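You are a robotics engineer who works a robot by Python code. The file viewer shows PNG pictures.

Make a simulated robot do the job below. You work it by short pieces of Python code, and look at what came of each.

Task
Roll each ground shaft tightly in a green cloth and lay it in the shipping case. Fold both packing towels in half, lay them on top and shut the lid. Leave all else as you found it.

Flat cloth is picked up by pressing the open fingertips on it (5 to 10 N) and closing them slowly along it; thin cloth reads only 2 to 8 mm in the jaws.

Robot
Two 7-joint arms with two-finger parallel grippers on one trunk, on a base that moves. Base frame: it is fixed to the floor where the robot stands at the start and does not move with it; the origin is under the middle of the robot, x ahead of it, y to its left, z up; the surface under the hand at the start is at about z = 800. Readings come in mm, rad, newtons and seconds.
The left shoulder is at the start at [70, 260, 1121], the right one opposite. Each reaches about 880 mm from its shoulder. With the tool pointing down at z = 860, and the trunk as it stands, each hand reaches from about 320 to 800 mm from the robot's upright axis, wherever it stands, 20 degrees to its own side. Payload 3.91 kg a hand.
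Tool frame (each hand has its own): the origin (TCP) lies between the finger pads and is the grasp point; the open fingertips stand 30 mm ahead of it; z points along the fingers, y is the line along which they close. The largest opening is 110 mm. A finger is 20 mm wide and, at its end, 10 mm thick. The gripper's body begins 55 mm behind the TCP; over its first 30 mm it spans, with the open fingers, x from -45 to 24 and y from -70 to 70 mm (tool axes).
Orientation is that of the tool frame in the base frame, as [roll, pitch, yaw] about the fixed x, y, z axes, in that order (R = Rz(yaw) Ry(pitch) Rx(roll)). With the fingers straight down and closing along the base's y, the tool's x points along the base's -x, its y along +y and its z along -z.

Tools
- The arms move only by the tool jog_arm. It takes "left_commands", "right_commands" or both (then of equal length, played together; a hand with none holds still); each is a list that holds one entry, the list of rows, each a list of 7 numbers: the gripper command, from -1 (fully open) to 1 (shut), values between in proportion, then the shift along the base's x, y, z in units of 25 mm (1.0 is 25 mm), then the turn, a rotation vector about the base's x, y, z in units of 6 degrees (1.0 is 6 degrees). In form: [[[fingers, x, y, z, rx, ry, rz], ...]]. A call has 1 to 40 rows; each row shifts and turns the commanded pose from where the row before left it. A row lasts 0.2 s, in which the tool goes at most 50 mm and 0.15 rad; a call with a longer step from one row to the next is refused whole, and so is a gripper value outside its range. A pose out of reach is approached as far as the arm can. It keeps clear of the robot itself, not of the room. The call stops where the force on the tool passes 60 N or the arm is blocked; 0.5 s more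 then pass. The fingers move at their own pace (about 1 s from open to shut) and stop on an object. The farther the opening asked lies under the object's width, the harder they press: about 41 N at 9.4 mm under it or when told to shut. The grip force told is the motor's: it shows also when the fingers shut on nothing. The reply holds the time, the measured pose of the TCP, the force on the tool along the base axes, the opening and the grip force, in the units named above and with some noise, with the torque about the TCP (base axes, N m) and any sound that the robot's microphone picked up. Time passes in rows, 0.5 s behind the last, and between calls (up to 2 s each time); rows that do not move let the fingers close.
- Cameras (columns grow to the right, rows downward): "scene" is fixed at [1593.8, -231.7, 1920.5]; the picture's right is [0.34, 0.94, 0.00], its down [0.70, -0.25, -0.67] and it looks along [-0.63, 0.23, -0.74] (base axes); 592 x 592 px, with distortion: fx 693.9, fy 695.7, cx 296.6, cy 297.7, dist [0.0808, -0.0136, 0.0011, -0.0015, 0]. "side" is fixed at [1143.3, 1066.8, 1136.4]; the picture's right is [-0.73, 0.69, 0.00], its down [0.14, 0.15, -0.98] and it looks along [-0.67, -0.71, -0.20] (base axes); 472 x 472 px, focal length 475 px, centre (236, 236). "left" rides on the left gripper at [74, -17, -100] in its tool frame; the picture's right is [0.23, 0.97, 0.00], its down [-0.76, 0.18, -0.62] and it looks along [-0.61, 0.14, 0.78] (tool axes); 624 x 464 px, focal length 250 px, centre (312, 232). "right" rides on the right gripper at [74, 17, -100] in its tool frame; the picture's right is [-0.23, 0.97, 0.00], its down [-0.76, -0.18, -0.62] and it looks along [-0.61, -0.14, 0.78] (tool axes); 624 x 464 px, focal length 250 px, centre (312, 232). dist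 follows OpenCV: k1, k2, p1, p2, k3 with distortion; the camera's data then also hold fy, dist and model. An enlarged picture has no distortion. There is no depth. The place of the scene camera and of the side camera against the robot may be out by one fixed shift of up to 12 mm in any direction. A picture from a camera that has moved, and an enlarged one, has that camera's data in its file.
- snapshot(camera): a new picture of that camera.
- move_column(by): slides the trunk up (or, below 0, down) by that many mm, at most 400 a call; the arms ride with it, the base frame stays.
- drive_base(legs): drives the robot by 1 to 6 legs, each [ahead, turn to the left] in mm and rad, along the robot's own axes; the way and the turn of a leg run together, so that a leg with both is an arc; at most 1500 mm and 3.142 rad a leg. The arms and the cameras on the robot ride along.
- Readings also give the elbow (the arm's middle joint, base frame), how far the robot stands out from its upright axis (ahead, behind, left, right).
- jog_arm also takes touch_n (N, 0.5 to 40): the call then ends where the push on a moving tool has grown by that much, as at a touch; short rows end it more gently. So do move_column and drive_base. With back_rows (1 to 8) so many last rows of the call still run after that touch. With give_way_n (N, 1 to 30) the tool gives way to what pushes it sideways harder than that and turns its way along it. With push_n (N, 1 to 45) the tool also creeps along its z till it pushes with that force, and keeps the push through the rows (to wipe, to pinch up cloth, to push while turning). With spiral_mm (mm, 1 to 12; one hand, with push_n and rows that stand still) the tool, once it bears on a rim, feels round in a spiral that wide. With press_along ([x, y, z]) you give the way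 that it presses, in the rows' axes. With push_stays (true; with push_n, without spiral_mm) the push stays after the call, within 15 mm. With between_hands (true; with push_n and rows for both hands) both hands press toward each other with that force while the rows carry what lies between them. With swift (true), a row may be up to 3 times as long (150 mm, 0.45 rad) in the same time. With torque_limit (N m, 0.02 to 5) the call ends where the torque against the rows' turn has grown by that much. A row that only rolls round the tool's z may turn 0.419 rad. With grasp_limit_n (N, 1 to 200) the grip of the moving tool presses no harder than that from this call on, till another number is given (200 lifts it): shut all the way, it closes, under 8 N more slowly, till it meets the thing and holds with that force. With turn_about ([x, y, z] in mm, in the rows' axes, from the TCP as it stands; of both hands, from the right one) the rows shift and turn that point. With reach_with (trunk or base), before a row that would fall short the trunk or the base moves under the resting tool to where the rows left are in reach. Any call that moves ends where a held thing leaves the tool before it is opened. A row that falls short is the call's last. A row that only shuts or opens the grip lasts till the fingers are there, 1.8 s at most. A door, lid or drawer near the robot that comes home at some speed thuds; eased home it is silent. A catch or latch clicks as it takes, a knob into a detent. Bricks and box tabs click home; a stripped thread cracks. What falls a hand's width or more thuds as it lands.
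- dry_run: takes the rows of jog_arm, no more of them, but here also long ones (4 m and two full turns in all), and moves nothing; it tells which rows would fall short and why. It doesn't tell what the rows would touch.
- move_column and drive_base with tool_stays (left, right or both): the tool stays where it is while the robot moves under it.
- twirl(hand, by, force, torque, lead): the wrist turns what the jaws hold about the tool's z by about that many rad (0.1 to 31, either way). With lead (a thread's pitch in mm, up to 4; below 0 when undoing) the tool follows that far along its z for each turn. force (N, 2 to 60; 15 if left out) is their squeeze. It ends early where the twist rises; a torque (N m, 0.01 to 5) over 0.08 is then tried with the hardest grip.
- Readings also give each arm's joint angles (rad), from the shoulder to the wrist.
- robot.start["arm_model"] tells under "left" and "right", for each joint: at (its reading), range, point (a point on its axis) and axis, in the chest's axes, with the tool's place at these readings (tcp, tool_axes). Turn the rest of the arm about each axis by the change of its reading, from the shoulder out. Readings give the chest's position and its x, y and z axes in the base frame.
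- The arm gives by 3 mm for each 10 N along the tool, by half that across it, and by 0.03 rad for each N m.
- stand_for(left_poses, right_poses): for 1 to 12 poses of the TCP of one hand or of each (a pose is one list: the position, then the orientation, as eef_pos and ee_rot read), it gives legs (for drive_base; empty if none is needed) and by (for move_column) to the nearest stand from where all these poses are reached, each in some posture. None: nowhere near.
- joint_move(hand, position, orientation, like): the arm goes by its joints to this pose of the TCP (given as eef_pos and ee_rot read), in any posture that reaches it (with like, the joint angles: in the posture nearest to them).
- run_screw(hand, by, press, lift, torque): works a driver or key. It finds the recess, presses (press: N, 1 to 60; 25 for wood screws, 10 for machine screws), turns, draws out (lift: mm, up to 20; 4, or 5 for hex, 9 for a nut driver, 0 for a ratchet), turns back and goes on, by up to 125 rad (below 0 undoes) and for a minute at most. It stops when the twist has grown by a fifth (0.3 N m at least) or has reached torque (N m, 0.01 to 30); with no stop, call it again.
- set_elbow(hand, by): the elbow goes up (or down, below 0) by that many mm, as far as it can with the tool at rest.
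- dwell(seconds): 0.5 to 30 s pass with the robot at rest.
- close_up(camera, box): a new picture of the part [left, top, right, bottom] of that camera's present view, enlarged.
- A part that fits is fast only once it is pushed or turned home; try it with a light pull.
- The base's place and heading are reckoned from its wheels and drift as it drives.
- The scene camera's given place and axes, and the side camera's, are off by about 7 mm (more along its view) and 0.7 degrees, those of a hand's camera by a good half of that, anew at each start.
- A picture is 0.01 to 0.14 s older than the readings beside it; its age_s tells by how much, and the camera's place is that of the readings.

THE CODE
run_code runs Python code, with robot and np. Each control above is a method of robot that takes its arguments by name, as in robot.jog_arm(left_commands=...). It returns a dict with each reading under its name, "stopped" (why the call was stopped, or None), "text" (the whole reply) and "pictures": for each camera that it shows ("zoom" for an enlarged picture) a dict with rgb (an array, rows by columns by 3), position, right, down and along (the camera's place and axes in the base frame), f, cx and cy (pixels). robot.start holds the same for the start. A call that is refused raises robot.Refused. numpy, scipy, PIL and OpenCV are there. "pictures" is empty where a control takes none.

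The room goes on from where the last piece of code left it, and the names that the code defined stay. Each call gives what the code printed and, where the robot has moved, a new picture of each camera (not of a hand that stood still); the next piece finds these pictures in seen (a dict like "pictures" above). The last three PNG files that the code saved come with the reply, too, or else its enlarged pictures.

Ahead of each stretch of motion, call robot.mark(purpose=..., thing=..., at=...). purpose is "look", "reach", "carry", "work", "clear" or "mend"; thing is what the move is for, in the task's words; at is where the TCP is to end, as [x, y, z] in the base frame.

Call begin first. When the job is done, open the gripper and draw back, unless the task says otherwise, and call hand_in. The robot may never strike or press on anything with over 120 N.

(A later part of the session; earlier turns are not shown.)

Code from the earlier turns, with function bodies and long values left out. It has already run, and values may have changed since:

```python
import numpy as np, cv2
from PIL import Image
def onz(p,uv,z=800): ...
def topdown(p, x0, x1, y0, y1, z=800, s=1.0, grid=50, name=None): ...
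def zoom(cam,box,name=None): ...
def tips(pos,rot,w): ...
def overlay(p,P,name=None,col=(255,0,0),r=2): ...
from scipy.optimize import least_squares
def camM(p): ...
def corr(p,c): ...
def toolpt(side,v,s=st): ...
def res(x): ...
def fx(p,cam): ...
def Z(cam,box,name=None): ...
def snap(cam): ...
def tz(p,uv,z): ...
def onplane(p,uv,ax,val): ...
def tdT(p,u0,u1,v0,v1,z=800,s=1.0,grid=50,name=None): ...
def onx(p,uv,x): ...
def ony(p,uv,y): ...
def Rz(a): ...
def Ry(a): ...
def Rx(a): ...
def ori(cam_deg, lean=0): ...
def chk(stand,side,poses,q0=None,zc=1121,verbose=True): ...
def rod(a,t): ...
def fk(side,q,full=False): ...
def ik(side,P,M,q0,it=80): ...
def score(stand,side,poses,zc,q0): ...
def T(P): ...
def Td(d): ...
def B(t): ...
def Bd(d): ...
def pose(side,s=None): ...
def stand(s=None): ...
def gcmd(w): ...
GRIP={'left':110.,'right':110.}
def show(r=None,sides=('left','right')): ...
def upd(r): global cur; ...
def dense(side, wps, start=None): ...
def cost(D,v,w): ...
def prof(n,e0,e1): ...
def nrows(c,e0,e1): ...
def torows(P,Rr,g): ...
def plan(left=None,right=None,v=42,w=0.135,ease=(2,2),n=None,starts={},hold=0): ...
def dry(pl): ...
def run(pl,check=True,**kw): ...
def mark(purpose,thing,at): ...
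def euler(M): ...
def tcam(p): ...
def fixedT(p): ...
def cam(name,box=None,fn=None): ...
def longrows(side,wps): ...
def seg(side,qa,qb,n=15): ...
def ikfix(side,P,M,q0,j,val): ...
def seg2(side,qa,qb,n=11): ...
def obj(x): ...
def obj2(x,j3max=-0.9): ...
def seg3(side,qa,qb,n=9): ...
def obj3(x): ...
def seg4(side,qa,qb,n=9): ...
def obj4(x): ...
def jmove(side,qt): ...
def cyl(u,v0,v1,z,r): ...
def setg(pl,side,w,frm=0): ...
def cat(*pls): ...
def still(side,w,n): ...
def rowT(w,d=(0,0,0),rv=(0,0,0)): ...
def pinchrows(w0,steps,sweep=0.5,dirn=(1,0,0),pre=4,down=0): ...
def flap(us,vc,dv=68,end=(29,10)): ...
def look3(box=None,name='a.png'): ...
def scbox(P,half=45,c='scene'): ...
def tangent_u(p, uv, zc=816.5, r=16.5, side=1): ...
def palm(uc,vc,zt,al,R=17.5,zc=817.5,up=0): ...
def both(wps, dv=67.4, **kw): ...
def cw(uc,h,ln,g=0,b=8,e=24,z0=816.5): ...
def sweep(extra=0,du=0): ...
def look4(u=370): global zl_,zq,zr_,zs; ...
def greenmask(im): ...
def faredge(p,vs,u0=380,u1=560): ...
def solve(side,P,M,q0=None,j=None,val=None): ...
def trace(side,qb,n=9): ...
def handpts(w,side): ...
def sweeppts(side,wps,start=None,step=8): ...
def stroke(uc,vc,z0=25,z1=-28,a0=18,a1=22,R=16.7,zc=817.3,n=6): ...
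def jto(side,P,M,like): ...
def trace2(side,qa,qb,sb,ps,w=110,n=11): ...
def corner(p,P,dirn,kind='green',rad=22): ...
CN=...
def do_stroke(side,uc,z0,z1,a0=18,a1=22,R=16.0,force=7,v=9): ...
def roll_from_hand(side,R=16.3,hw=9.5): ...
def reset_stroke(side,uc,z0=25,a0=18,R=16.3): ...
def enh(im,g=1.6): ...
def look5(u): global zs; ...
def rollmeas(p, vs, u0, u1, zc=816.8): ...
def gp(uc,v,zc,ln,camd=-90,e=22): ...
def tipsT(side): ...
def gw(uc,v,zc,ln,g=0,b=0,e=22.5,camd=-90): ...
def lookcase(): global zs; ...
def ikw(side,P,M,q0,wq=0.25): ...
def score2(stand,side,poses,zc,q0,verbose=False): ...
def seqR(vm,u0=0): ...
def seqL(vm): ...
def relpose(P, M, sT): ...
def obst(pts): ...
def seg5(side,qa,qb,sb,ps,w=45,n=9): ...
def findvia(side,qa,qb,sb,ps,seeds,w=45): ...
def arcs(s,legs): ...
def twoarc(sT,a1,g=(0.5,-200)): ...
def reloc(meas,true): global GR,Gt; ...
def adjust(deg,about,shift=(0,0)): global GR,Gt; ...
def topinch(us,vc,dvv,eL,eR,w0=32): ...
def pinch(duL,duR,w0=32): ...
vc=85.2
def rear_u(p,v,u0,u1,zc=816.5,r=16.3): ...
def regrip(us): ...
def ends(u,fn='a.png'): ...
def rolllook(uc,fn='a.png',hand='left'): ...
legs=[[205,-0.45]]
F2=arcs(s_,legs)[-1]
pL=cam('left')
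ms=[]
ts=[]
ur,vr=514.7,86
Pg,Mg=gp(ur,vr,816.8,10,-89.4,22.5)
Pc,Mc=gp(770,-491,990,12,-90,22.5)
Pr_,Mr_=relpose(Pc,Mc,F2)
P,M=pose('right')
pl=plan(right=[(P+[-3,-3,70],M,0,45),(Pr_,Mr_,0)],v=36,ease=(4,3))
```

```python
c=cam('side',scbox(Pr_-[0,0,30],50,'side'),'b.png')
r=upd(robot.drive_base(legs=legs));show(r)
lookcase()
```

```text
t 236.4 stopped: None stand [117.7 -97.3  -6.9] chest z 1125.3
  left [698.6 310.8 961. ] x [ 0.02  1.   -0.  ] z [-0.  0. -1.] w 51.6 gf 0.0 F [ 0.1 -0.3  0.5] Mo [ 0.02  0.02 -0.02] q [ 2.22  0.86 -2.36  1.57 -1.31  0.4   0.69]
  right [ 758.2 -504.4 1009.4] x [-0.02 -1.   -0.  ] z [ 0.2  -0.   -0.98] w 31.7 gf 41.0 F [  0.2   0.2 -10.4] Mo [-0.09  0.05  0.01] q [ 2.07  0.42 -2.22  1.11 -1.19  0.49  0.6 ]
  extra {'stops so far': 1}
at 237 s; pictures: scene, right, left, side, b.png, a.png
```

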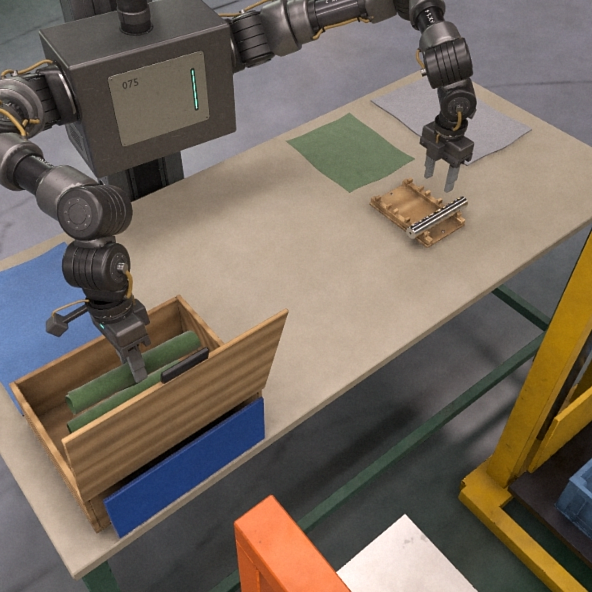

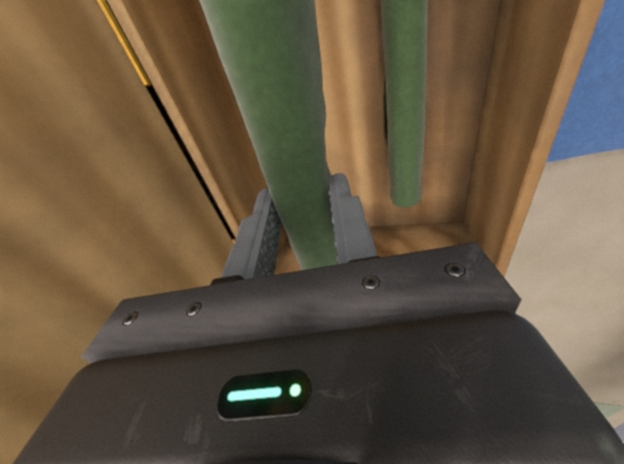

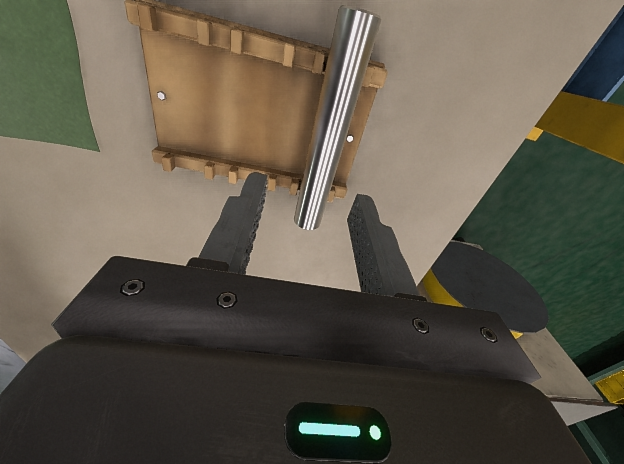

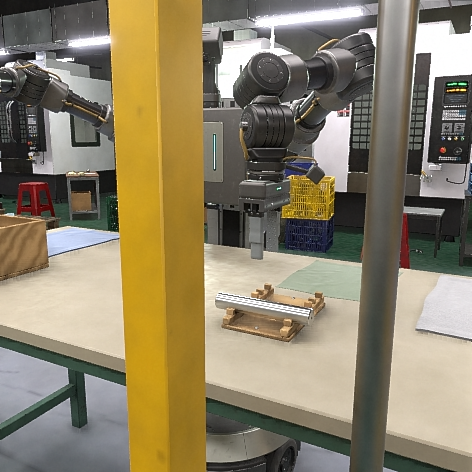

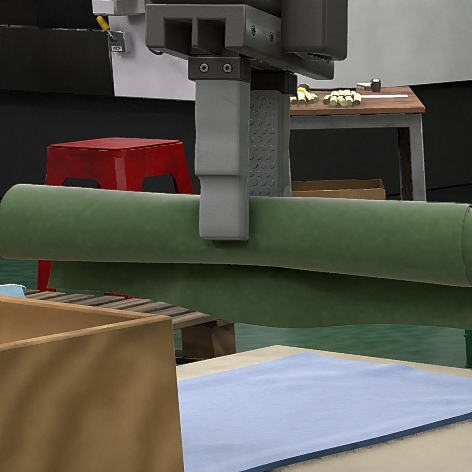

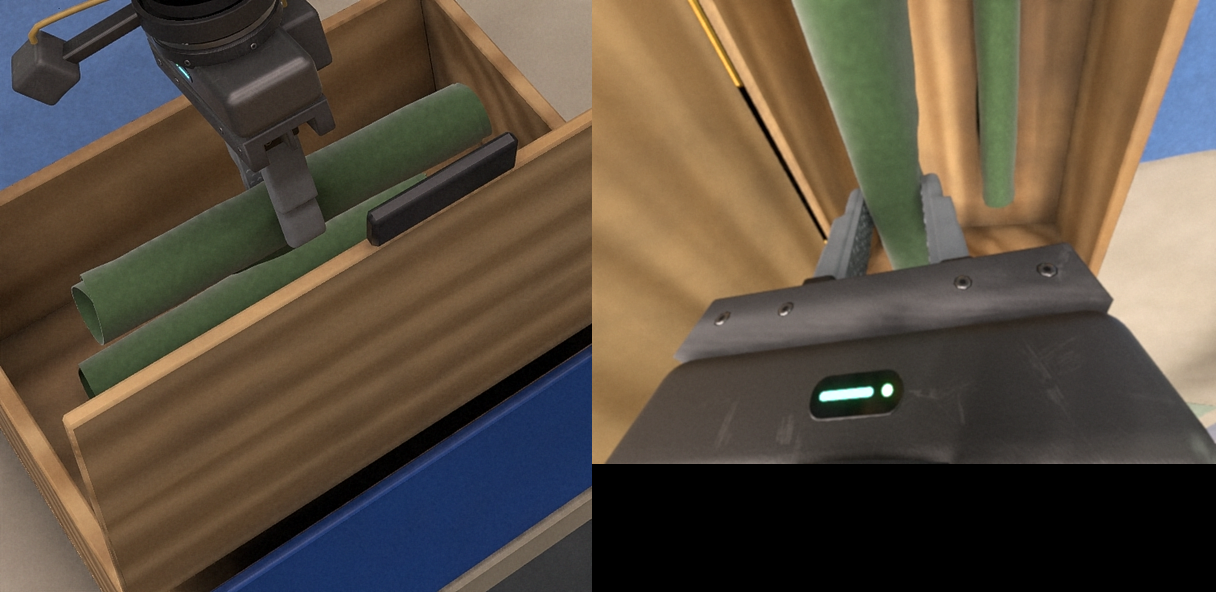

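```python
pR=cam('right');pL=cam('left')
ia=topdown(pR,590,890,-680,-300,z=829.7,s=2,grid=20);ib=topdown(pR,590,890,-680,-300,z=922.5,s=2,grid=20)
ic=topdown(pL,600,800,200,440,z=838,s=3,grid=10)
im=np.zeros((1200,1520,3),np.uint8);im[:600,:760]=enh(ia,1.2);im[:600,760:]=enh(ib,1.2);im[600:,:720]=ic
sc=cam('scene',scbox((720,-488,900),110));im[600:,760:]=topdown(sc,590,890,-680,-300,z=922.5,s=2,grid=20)
Image.fromarray(im).save('a.png')
c=corner(pL,*CN['cLfr']);print(c,c-CN['cLfr'][0][:2])
```

```text
[483.525 247.075] [ 6.125 -5.625]
at 237 s; pictures: a.png
```

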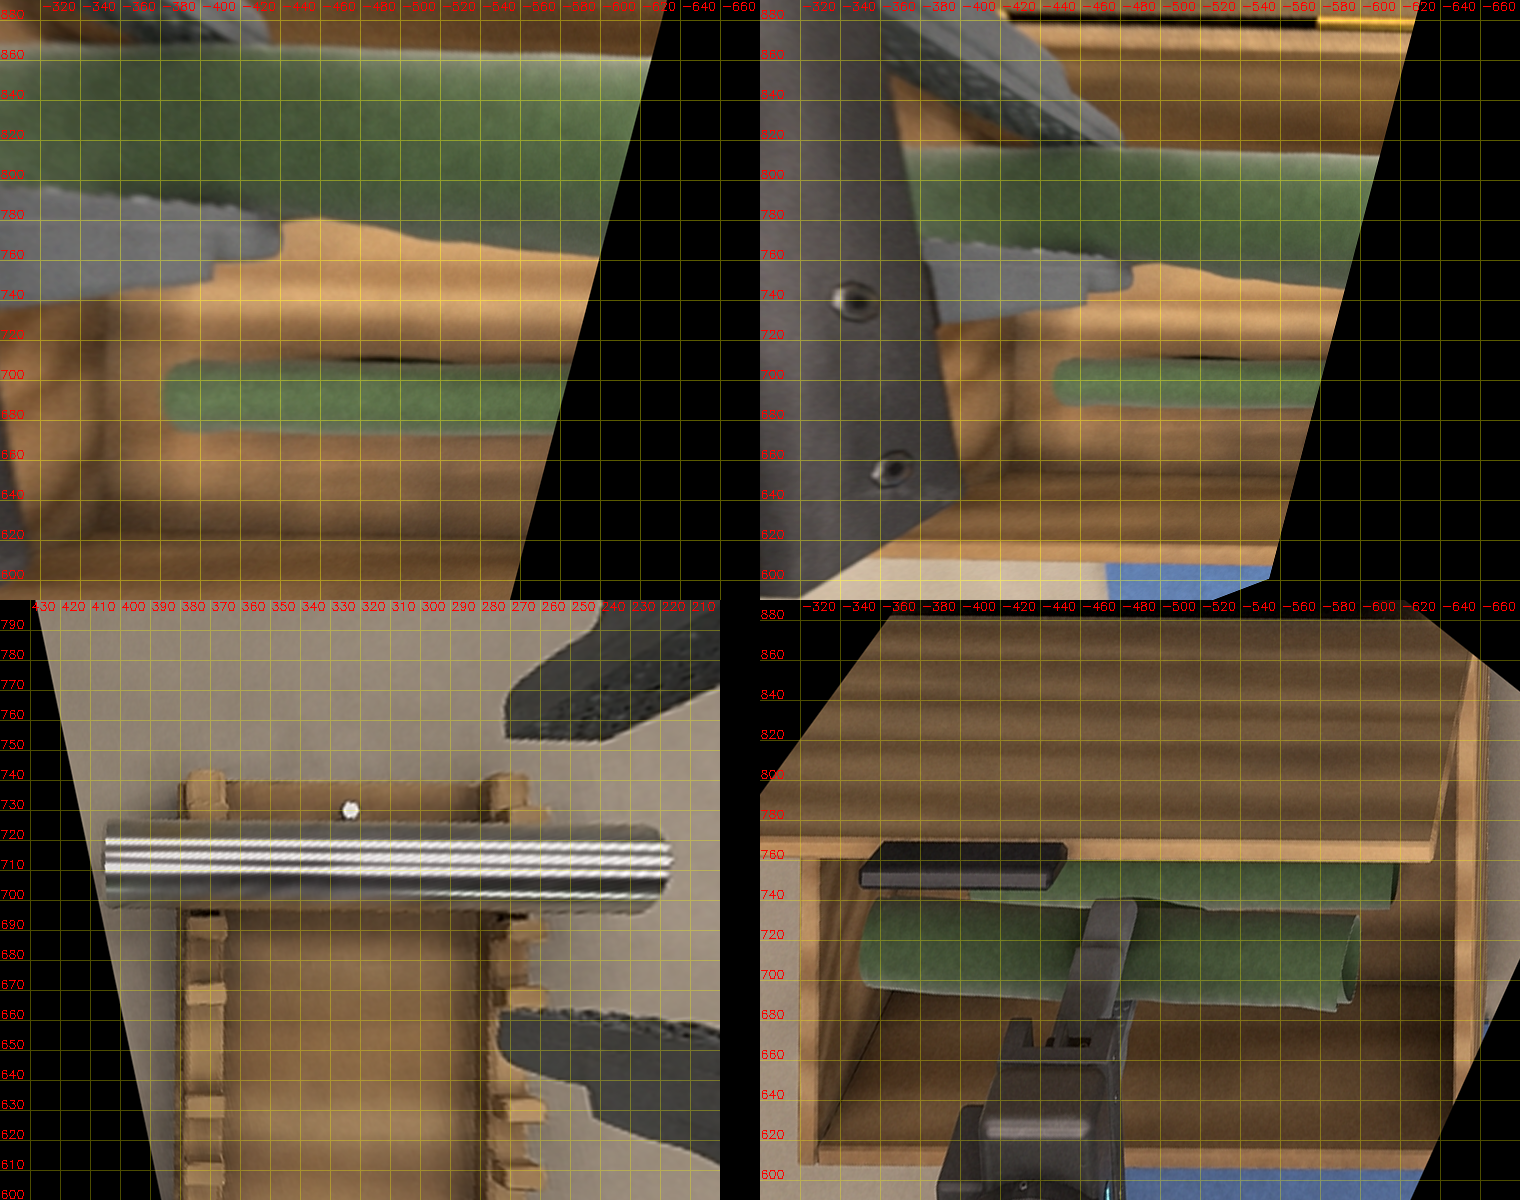

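```python
reloc([(711.5,314.5),(483.5,247.1),(692,-498),(609,-509)],[(704,323.5),(477.4,252.7),(695,-489),(606.5,-500)])
show(sides=('right',))
u2,vk=747,-490
wp=[gw(u2+30,vk,930,14,0,25),gw(u2+33,vk,863,12,0,0)]
pts=sweeppts('right',wp+[gw(u2+19,vk,850,9),gw(u2+5,vk,838,6),gw(u2,vk,830,4)])
ins=pts[pts[:,2]<925];print('below rim: u',ins[:,0].min().round(),ins[:,0].max().round(),'v',ins[:,1].min().round(),ins[:,1].max().round())
print('lid clearance',(876+0.25*(pts[:,2]-922)-8-pts[:,0])[pts[:,2]>=922].min())
mark('carry','rolled shaft',gp(u2,vk,830,4,-90,22.5)[0])
r=run(plan(right=wp,v=28,ease=(3,3)))
lookcase()
```

```text
turn 0.53 deg, shift at centre [-3.3  8.2] residuals [[0.3, -0.1], [-0.5, 1.2], [-2.7, -0.2], [2.9, -1.0]] stand [114.3 -93.8  -6.4]
t 236.4 stopped: None stand [114.3 -93.8  -6.4] chest z 1125.3
  right [ 758.5 -495.  1009.4] x [-0.01 -1.   -0.  ] z [ 0.2   0.   -0.98] w 31.7 gf 41.0 F [  0.2   0.2 -10.4] Mo [-0.09  0.05  0.01] q [ 2.07  0.42 -2.22  1.11 -1.19  0.49  0.6 ]
  extra {'stops so far': 1}
below rim: u 679.0 808.0 v -514.0 -445.0
lid clearance 49.96607608674378
dry: 8 rows; every row is in reach
t 239.5 stopped: None stand [114.3 -93.8  -6.4] chest z 1125.4
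  right [ 772.7 -489.3  887.4] x [ 0. -1. -0.] z [ 0.21  0.   -0.98] w 31.7 gf 40.9 F [ 0.   0.1 -9.9] Mo [-0.05  0.05  0.  ] q [ 1.84  0.43 -2.18  1.1  -1.03  0.32  0.63]
  extra {"right joints allow a turn about the tool's z of": [2.618, -3.84], 'stops so far': 1}
at 240 s; pictures: scene, right, side, a.png
```

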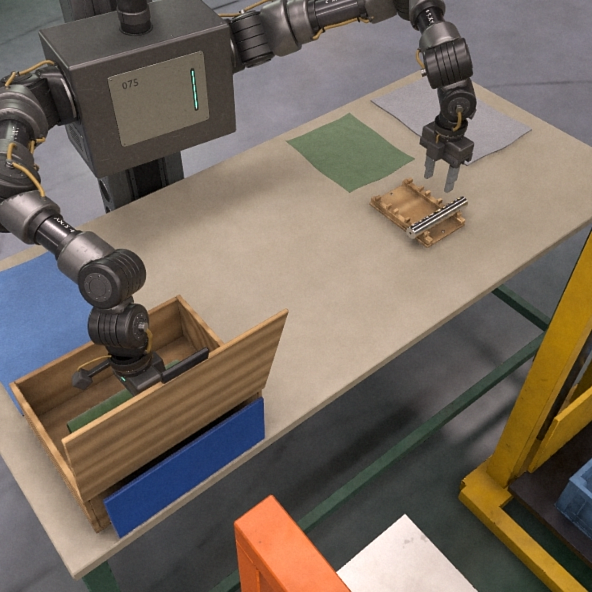

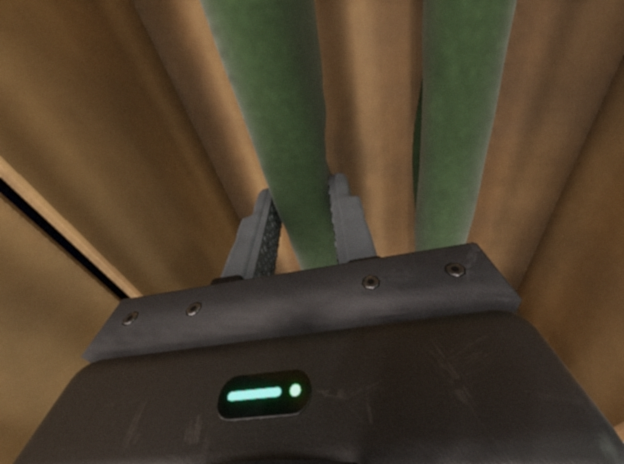

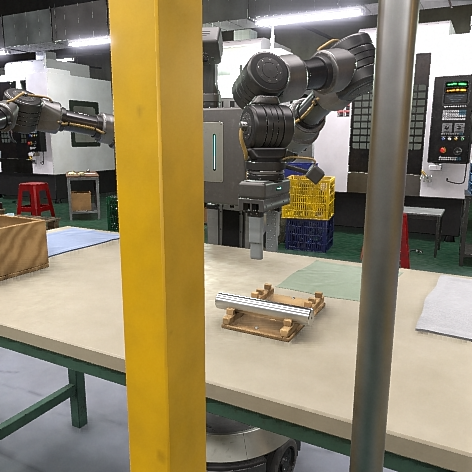

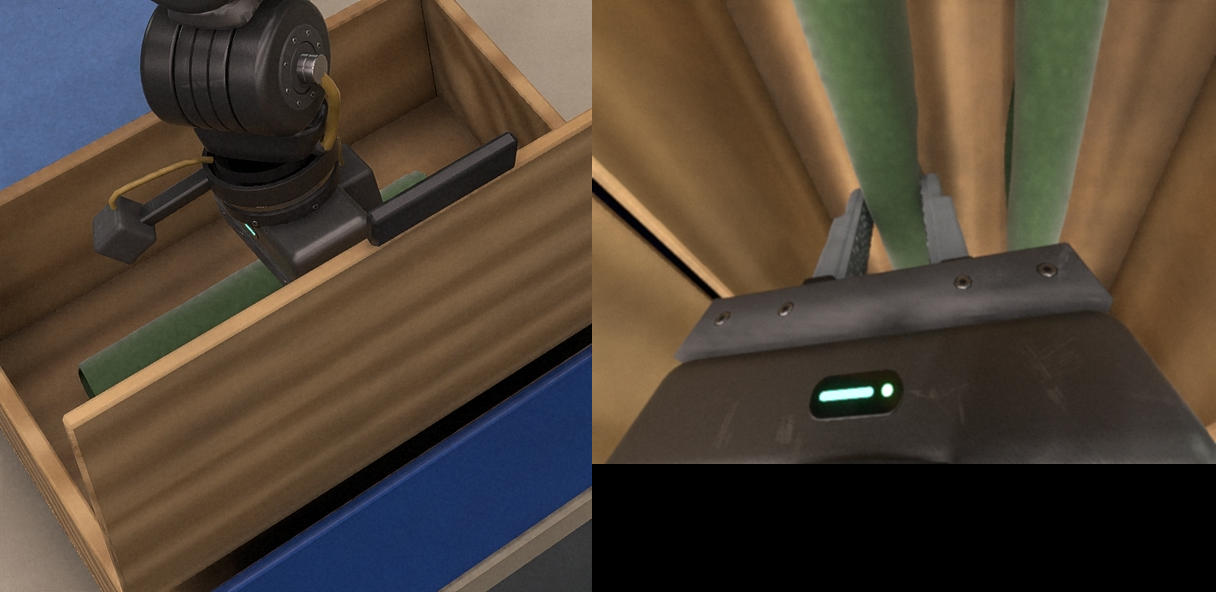

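```python
pR=cam('right')
ia=topdown(pR,640,840,-620,-360,z=829.7,s=4,grid=10)
Image.fromarray(enh(ia,1.3)).save('a.png');print(pR['position'])
```

```text
[ 728.38837417 -563.72971185  985.70274773]
at 240 s; pictures: a.png
```

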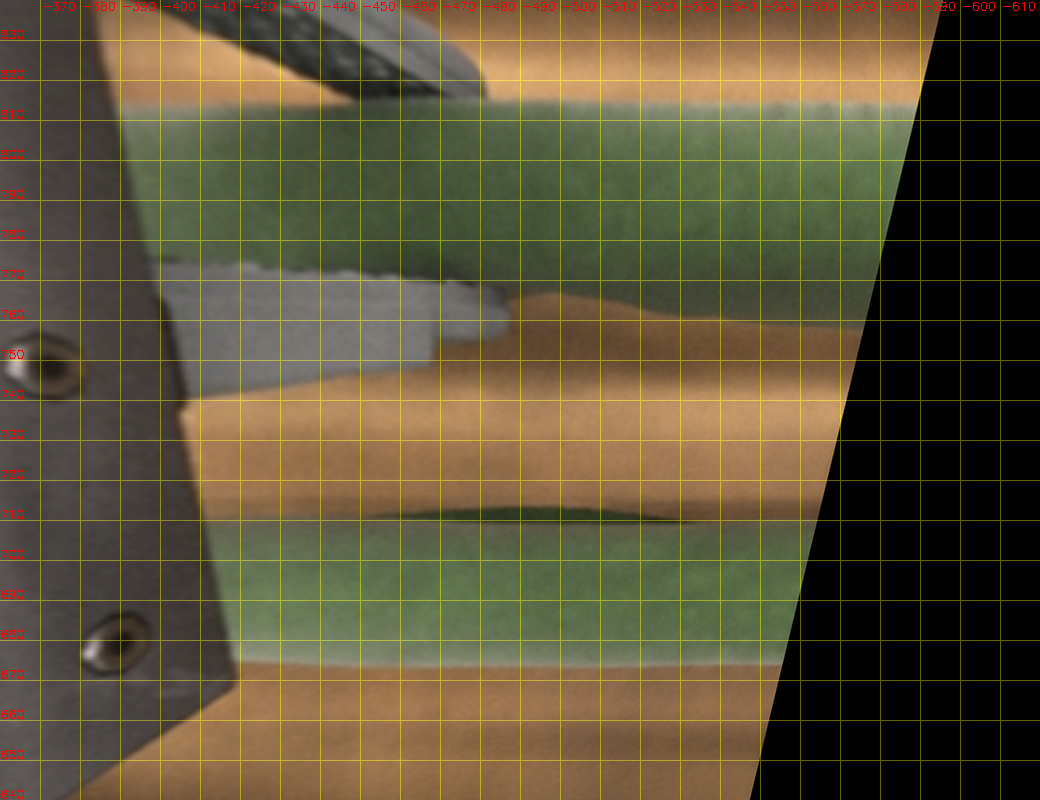

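```python
u2=745
mark('carry','rolled shaft',gp(u2,vk,830,4,-90,22.5)[0])
pl=plan(right=[gw(u2+22,vk,851,10,0,6),gw(u2+7,vk,839,7,0,5),gw(u2+1,vk,833,4,0,0)],v=9,w=0.09,ease=(2,2))
r=run(pl)
rows=[rowT(0,(-0.3,0,-1.2))]*5+[rowT(0)]
r=run({'right_commands':[rows]},check=False,touch_n=8)
lookcase()
```

```text
dry: 7 rows; every row is in reach
t 241.3 stopped: None stand [114.3 -93.8  -6.4] chest z 1125.4
  right [ 745.3 -489.2  855.6] x [ 0. -1.  0.] z [ 0.07 -0.   -1.  ] w 31.7 gf 40.8 F [ -0.    0.2 -10. ] Mo [-0.05  0.02  0.  ] q [ 1.79  0.39 -2.22  1.05 -1.1   0.41  0.6 ]
  extra {"right joints allow a turn about the tool's z of": [2.618, -3.84], 'stops so far': 1}
t 242.7 stopped: None stand [114.3 -93.8  -6.4] chest z 1125.4
  right [ 743.8 -489.6  852.2] x [ 0. -1. -0.] z [ 0.07  0.   -1.  ] w 31.7 gf 40.9 F [ 0.6  0.3 -4.8] Mo [ 0.06 -0.03 -0.01] q [ 1.78  0.4  -2.21  1.06 -1.1   0.4   0.6 ]
  extra {"right joints allow a turn about the tool's z of": [2.618, -3.84], 'stops so far': 1}
at 243 s; pictures: scene, right, side, a.png
```

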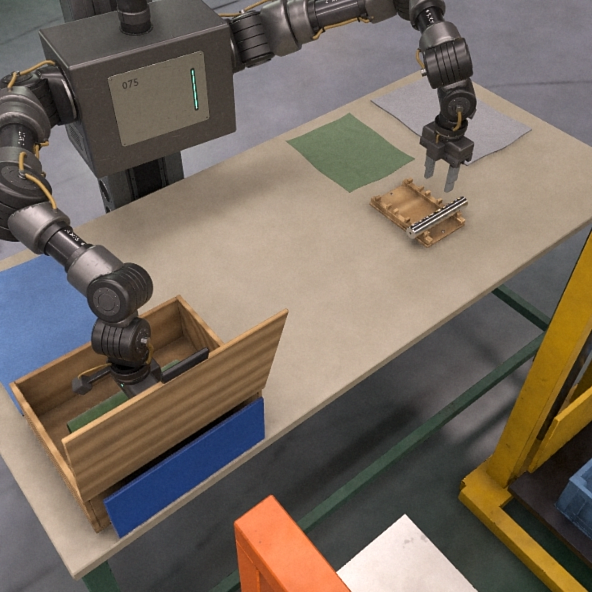

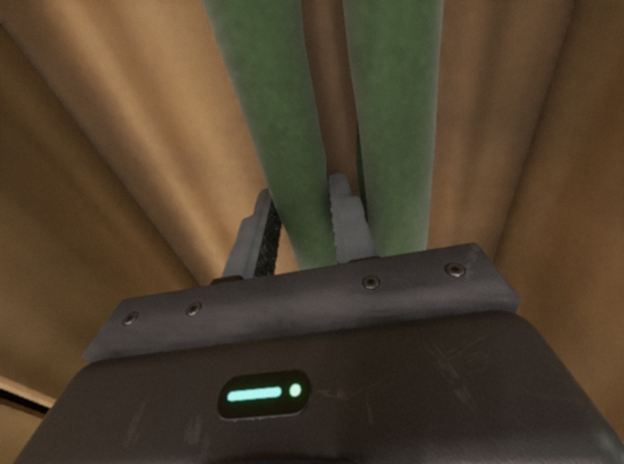

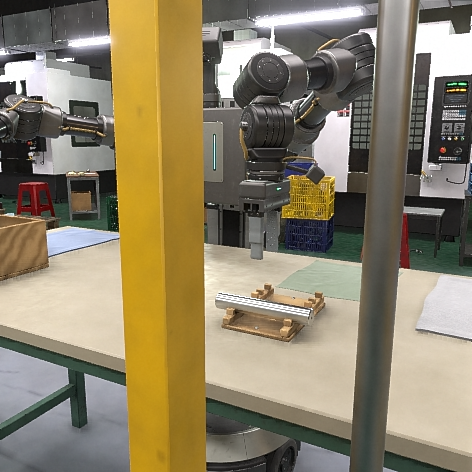

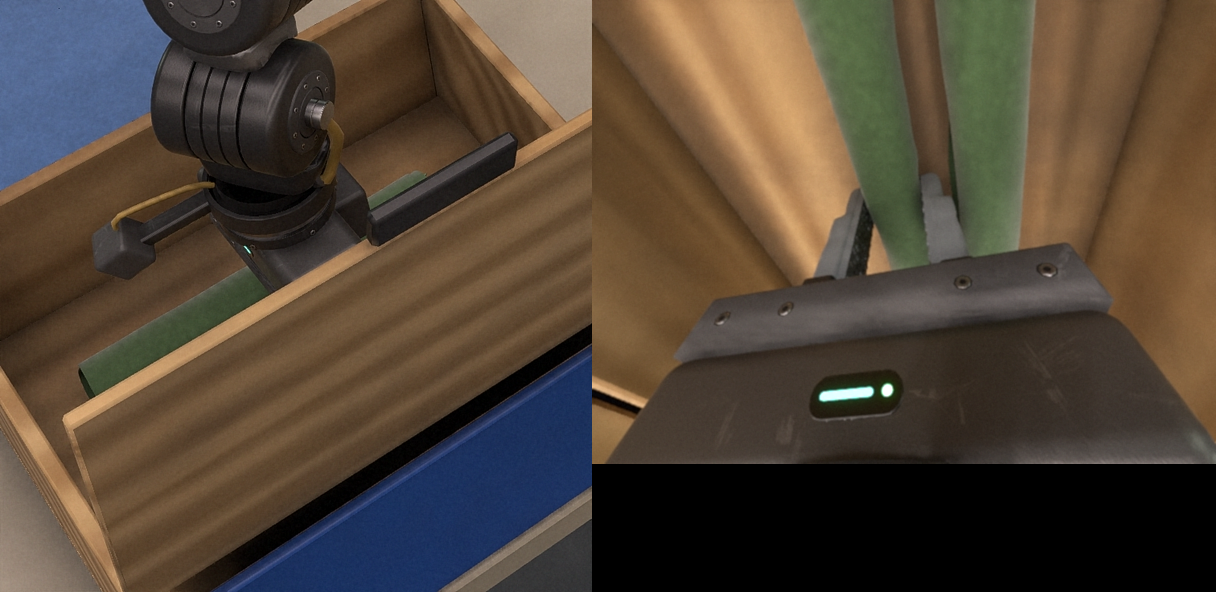

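```python
P,M=pose('right')
mark('clear','rolled shaft',P+[-6,0,130])
rel=[rowT(35,(0,0,-0.8)),rowT(35),rowT(39),rowT(41)]
GRIP['right']=41
a=plan(right=[(P+[-3,0,40],M,41,15),(P+[-8,0,125],M,41)],starts={'right':(P+[0,0,-0.8],M)},v=26,ease=(3,2))
a['right_commands'][0]=rel+a['right_commands'][0]
n=len(a['right_commands'][0])
b=plan(left=[((703.7,323.4,905),ori(90),50)],n=6,ease=(3,3))
b=cat(still('left',52,n-6),b)
r=run({**a,**b})
pR=cam('right');pL=cam('left')
ia=topdown(pR,640,840,-620,-340,z=829.7,s=3,grid=10);ic=topdown(pL,600,800,200,440,z=838,s=3,grid=10)
Image.fromarray(np.hstack([enh(ia,1.3),ic])).save('a.png')
```

```text
dry: 12 rows; every row is in reach
t 247.6 stopped: None stand [114.3 -93.8  -6.4] chest z 1126.2
  right [ 735.2 -489.3  974.2] x [ 0. -1. -0.] z [ 0.07  0.   -1.  ] w 41.8 gf 0.0 F [ 0.   0.  -0.2] Mo [ 0.01 -0.01  0.  ] q [ 1.99  0.4  -2.19  1.08 -1.29  0.52  0.54]
  left [703.1 323.6 905.2] x [ 0.  1. -0.] z [ 0. -0. -1.] w 51.6 gf 0.1 F [ 0.3 -0.   0.4] Mo [-0.01  0.04 -0.01] q [ 2.05  0.87 -2.3   1.5  -1.25  0.33  0.68]
  extra {"left joints allow a turn about the tool's z of": [3.665, -2.269], "right joints allow a turn about the tool's z of": [2.443, -3.665], 'stops so far': 1}
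at 248 s; pictures: scene, right, left, side, a.png
```

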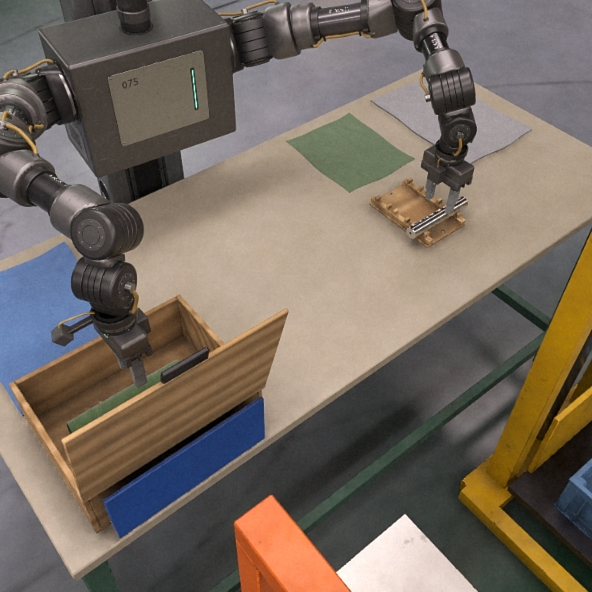

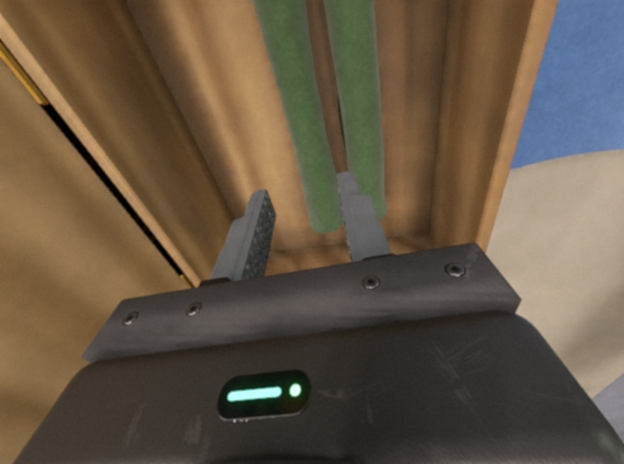

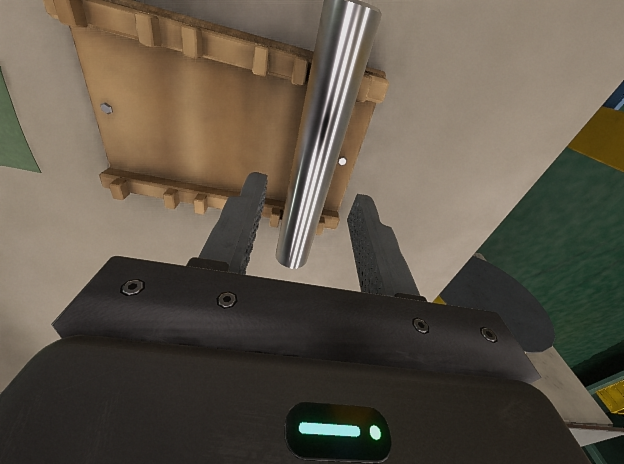

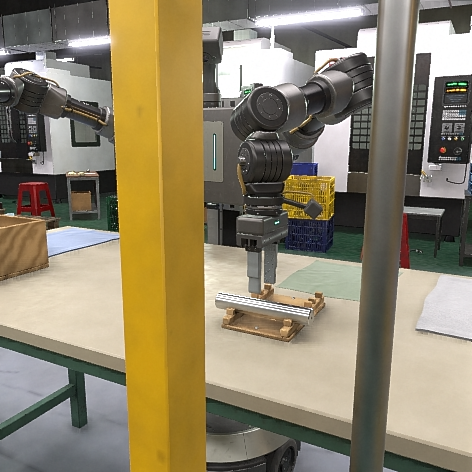

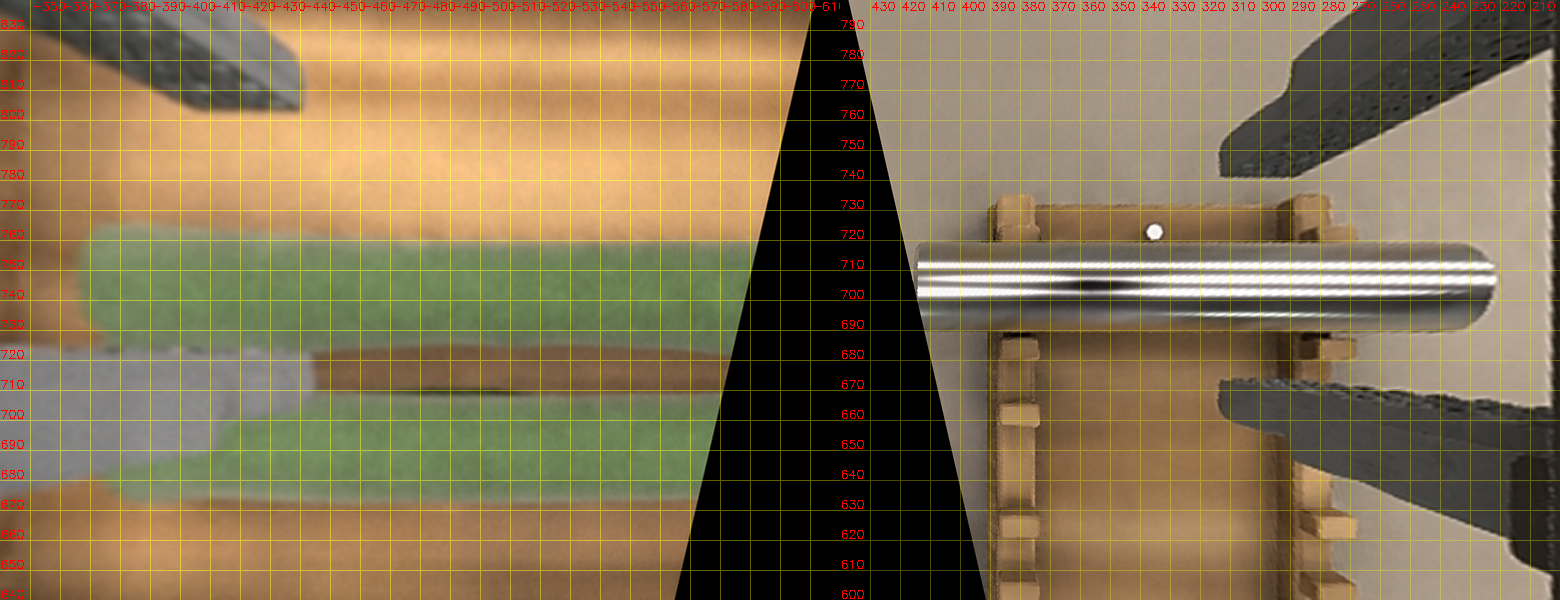

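```python
mark('reach','ground shaft',(704.5,324.3,858))
pl=plan(left=[((704.5,324.3,858),ori(90),50)],v=14,ease=(2,2))
pl['left_commands'][0]+=[rowT(42),rowT(35),rowT(0),rowT(0)]
r=run(pl)
SL=(-185,129,20)
s_=stand();dt=np.radians(SL[2]-s_[2])
def three(sT,a1,a3):
    s=stand();dt=np.radians(sT[2]-s[2])
    f=lambda x:arcs(s,[(a1,x[0]),(x[1],0),(a3,dt-x[0])])[-1][:2]-np.array(sT[:2])
    best=None
    for g in((-0.6,np.sign(a1)*200),(0.6,np.sign(a1)*200)):
        o=least_squares(f,g,x_scale=[1,200])
        if best is None or o.cost+abs(o.x[0])*1e-3<best.cost+abs(best.x[0])*1e-3: best=o
    x=best.x; return [[float(a1),float(x[0])],[float(x[1]),0.],[float(a3),float(dt-x[0])]]
legs=three(SL,-100,-110);print(np.round(legs,2));print(arcs(s_,legs)[::5].round())
PL_,ML_=relpose((345,371,935),ori(90),SL);PR_,MR_=relpose((265,165,975),ori(-90),SL);print(PL_,PR_)
```

```text
dry: 10 rows; every row is in reach
t 250.6 stopped: None stand [114.3 -93.8  -6.4] chest z 1126.2
  left [704.8 324.4 857.3] x [-0.  1.  0.] z [ 0.  0. -1.] w 29.3 gf 41.0 F [1.8 1.9 0.3] Mo [-0.04 -0.03 -0.03] q [ 1.92  0.89 -2.23  1.48 -1.2   0.24  0.69]
  extra {'left_mean force': [0.49, 1.17, 0.39], 'right_mean force': [-0.19, -0.03, -0.2], "left joints allow a turn about the tool's z of": [3.665, -2.269], 'stops so far': 1}
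[[-100.     -0.79]
 [-186.9     0.  ]
 [-110.      1.26]]
[[ 109.  -93.   -9.]
 [  85.  -87.  -20.]
 [  63.  -76.  -31.]
 [  43.  -61.  -43.]
 [  23.  -39.  -52.]
 [  -5.   -2.  -52.]
 [ -34.   35.  -52.]
 [ -63.   71.  -52.]
 [ -90.  105.  -48.]
 [-111.  122.  -30.]
 [-136.  132.  -12.]
 [-164.  134.    6.]]
[ 696.64979442 -112.72269038  935.        ] [ 533.40302284 -261.67399641  975.        ]
at 251 s; pictures: scene, left, side
```

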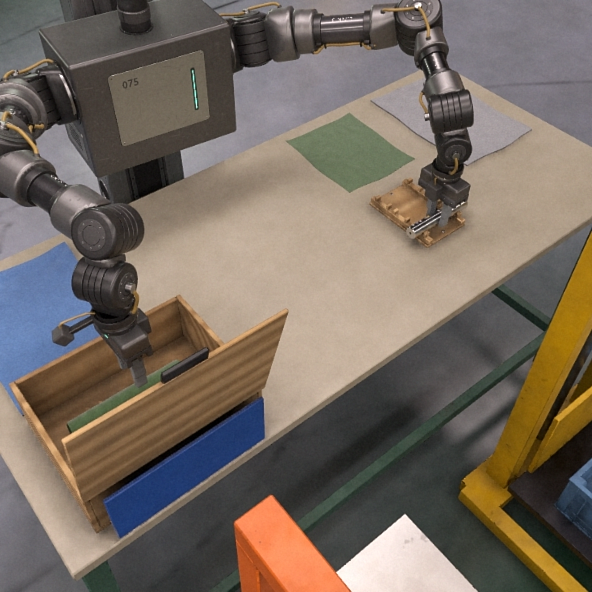

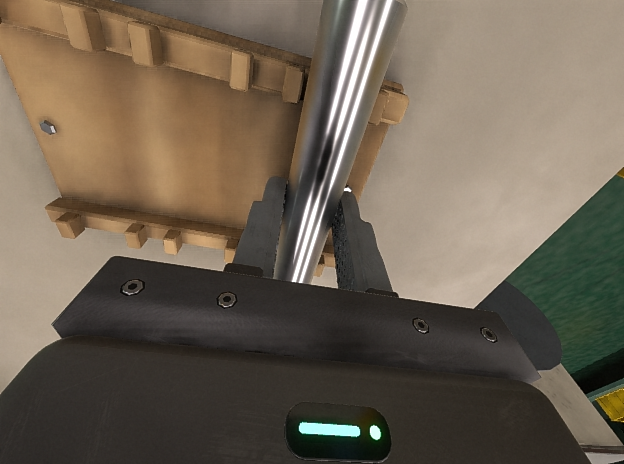

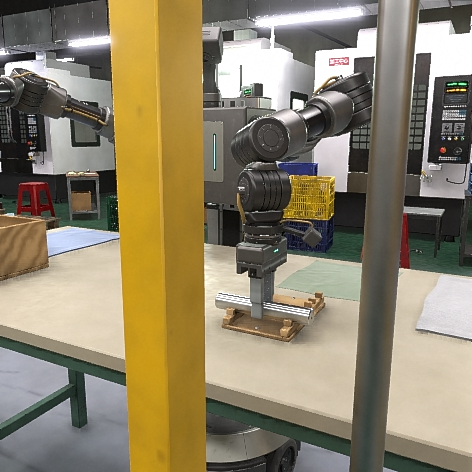

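```python
mark('carry','ground shaft',(338,371,837))
pl=plan(left=[((704,324.4,905),ori(90),0,22),((672,270,935),ori(83),0)],right=[(PR_,MR_,33)],ease=(4,3),v=36)
r=run(pl)
r=upd(robot.drive_base(legs=legs));show(r)
```

```text
dry: 12 rows; every row is in reach
t 254.0 stopped: None stand [114.3 -93.8  -6.4] chest z 1124.9
  left [672.  269.9 934.8] x [0.12 0.99 0.  ] z [-0.  0. -1.] w 29.3 gf 41.3 F [-0.1  0.  -9.6] Mo [-0.02 -0.   -0.02] q [ 2.09  0.88 -2.15  1.73 -1.36  0.29  0.77]
  right [ 533.5 -261.9  974.8] x [-0.44 -0.9   0.  ] z [ 0. -0. -1.] w 32.6 gf 0.0 F [ 0.1  0.1 -0.2] Mo [-0.01  0.01  0.01] q [ 2.09  0.32 -1.86  2.1  -1.22  0.36  2.12]
  extra {"left joints allow a turn about the tool's z of": [3.84, -2.269], "right joints allow a turn about the tool's z of": [0.873, -5.061], 'stops so far': 1}
t 260.9 stopped: None stand [-176.3  141.8   17.9] chest z 1124.9
  left [180.5 704.7 935.3] x [-0.3   0.95 -0.  ] z [-0. -0. -1.] w 29.3 gf 41.0 F [ 0.3  0.2 -9.3] Mo [-0.04  0.03 -0.02] q [ 2.08  0.88 -2.15  1.72 -1.36  0.29  0.77]
  right [273.  163.  974.4] x [-0.03 -1.    0.  ] z [-0. -0. -1.] w 32.6 gf 0.0 F [ 0.1 -0.  -0.2] Mo [0.01 0.01 0.  ] q [ 2.09  0.32 -1.86  2.1  -1.22  0.37  2.12]
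  extra {'stops so far': 1}
at 261 s; pictures: scene, right, left, side
```

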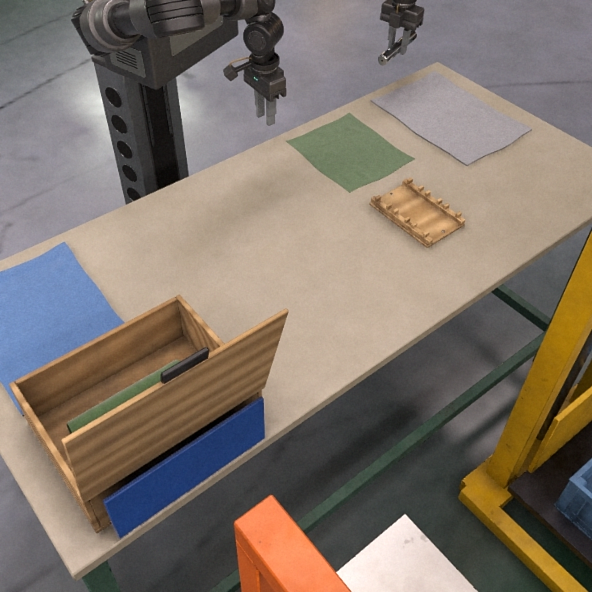

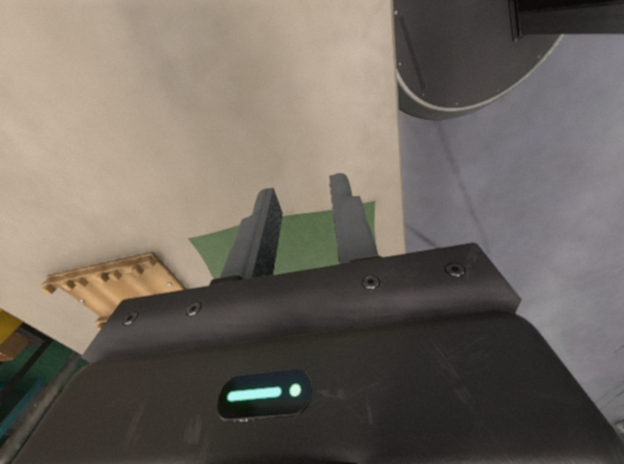

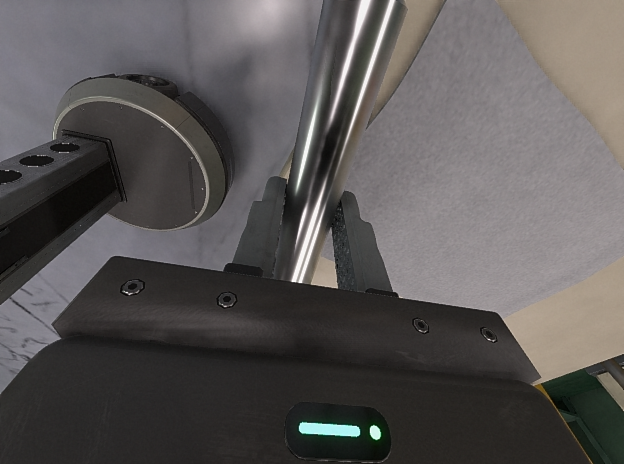

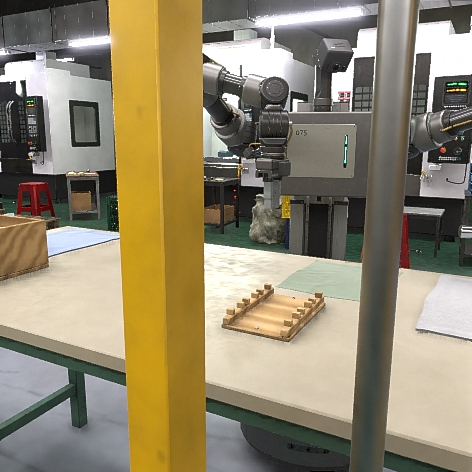

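```python
pR=cam('right')
for nm in('cLnr','cLfr'):
    c=corner(pR,*CN[nm]);print(nm,c,c-CN[nm][0][:2])
print('edge',[onz(pR,q,800).round(1) for q in[(392.5,5),(396,70),(401,160),(405.5,250)]])
pL=cam('left')
ia=topdown(pR,150,560,60,420,z=801,s=2,grid=20);ib=topdown(pL,150,560,520,880,z=803,s=2,grid=20)
Image.fromarray(np.hstack([ib,ia])).save('a.png')
```

```text
cLnr [213.525 274.125] [ 5.625 14.625]
cLfr [476.525 269.325] [-0.875 16.625]
edge [array([177.1,  87.9, 800. ]), array([176.7, 135.1, 800. ]), array([175.9, 226.5, 800. ]), array([175.2, 372.5, 800. ])]
at 261 s; pictures: a.png
```

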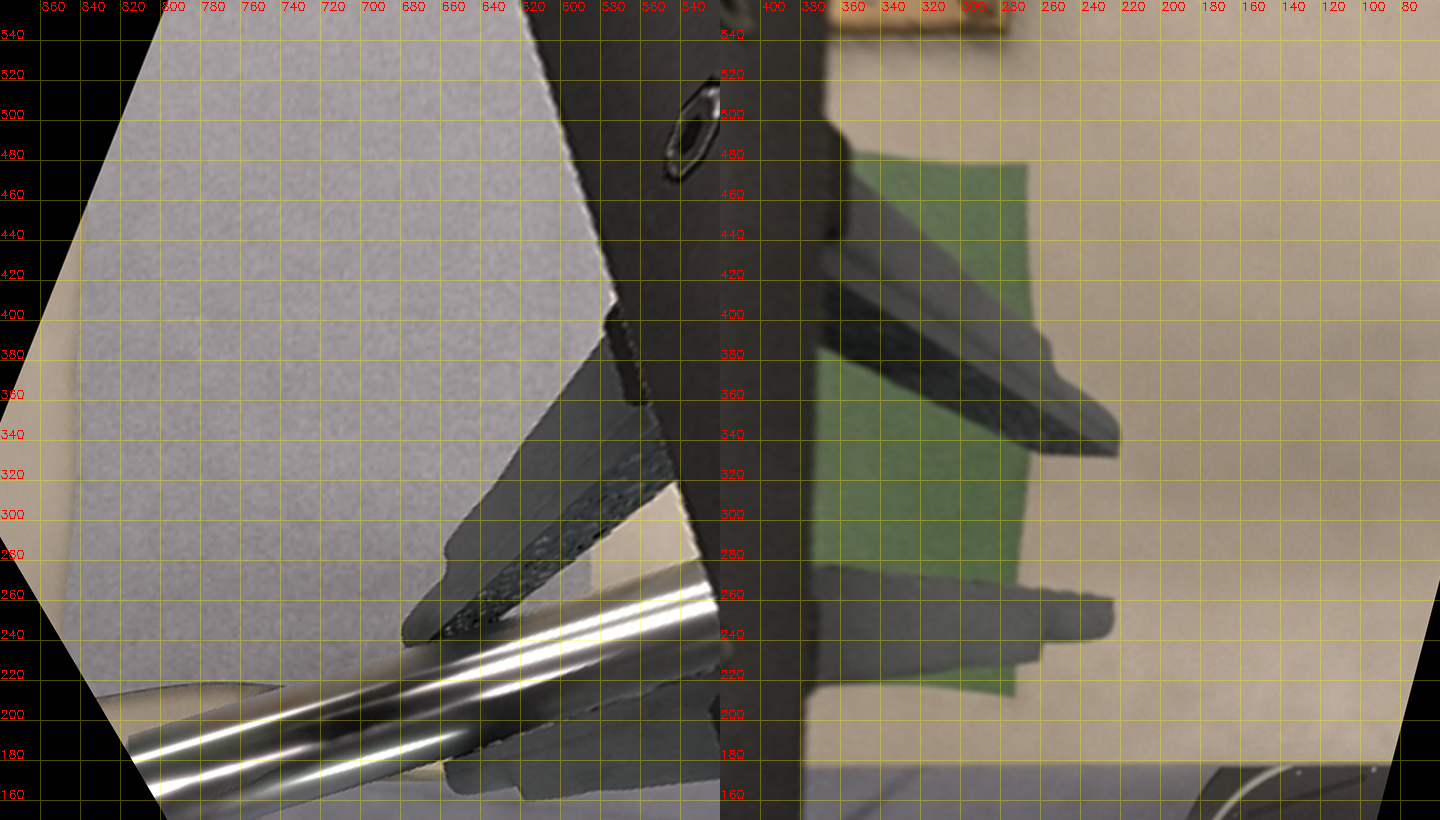

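```python
adjust(0,(300,370),(-1.5,-13.5));print(stand())
vc=371;us=337.5;dvv=71.6
mark('carry','ground shaft',(us,vc,836.5))
pl=plan(left=[((320,400,905),ori(91),0,40),((us,vc,868),ori(90),0)],right=[((262,190,935),ori(-90),32)],ease=(4,4),v=40)
r=run(pl)
pL=cam('left');pR=cam('right')
ia=topdown(pL,160,520,240,520,z=801,s=2.5,grid=10);ib=topdown(pR,160,520,200,480,z=801,s=2.5,grid=10)
Image.fromarray(np.hstack([ia,ib])).save('a.png')
for nm,p_ in(('cLnl',pL),('cLfl',pL),('cLnr',pL),('cLfr',pL),('cLnr',pR),('cLfr',pR)):
    c=corner(p_,*CN[nm]);print(nm,c,None if c is None else c-CN[nm][0][:2])
```

```text
[-177.76813651  128.26578897   17.89534007]
dry: 14 rows; every row is in reach
t 264.3 stopped: None stand [-177.8  128.3   17.9] chest z 1125.1
  left [337.7 370.5 867.4] x [-0.  1. -0.] z [ 0. -0. -1.] w 29.3 gf 41.4 F [-0.2 -0.  -9.2] Mo [-0.02 -0.05 -0.02] q [ 1.83  0.08 -2.04  1.44 -1.15  0.32  1.06]
  right [261.6 189.  935.3] x [-0. -1.  0.] z [ 0. -0. -1.] w 32.6 gf 0.0 F [-0.1  0.  -0.2] Mo [0.   0.   0.01] q [ 2.    0.2  -1.88  2.04 -1.19  0.28  2.14]
  extra {"left joints allow a turn about the tool's z of": [4.363, -2.094], "right joints allow a turn about the tool's z of": [0.873, -5.236], 'stops so far': 1}
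cLnl None None
cLfl [480.475 480.325] [-0.125 -1.875]
cLnr [209.275 256.625] [ 1.375 -2.875]
cLfr [477.275 254.325] [-0.125  1.625]
cLnr [211.275 260.625] [3.375 1.125]
cLfr [475.025 255.825] [-2.375  3.125]
at 264 s; pictures: scene, right, left, side, a.png
```

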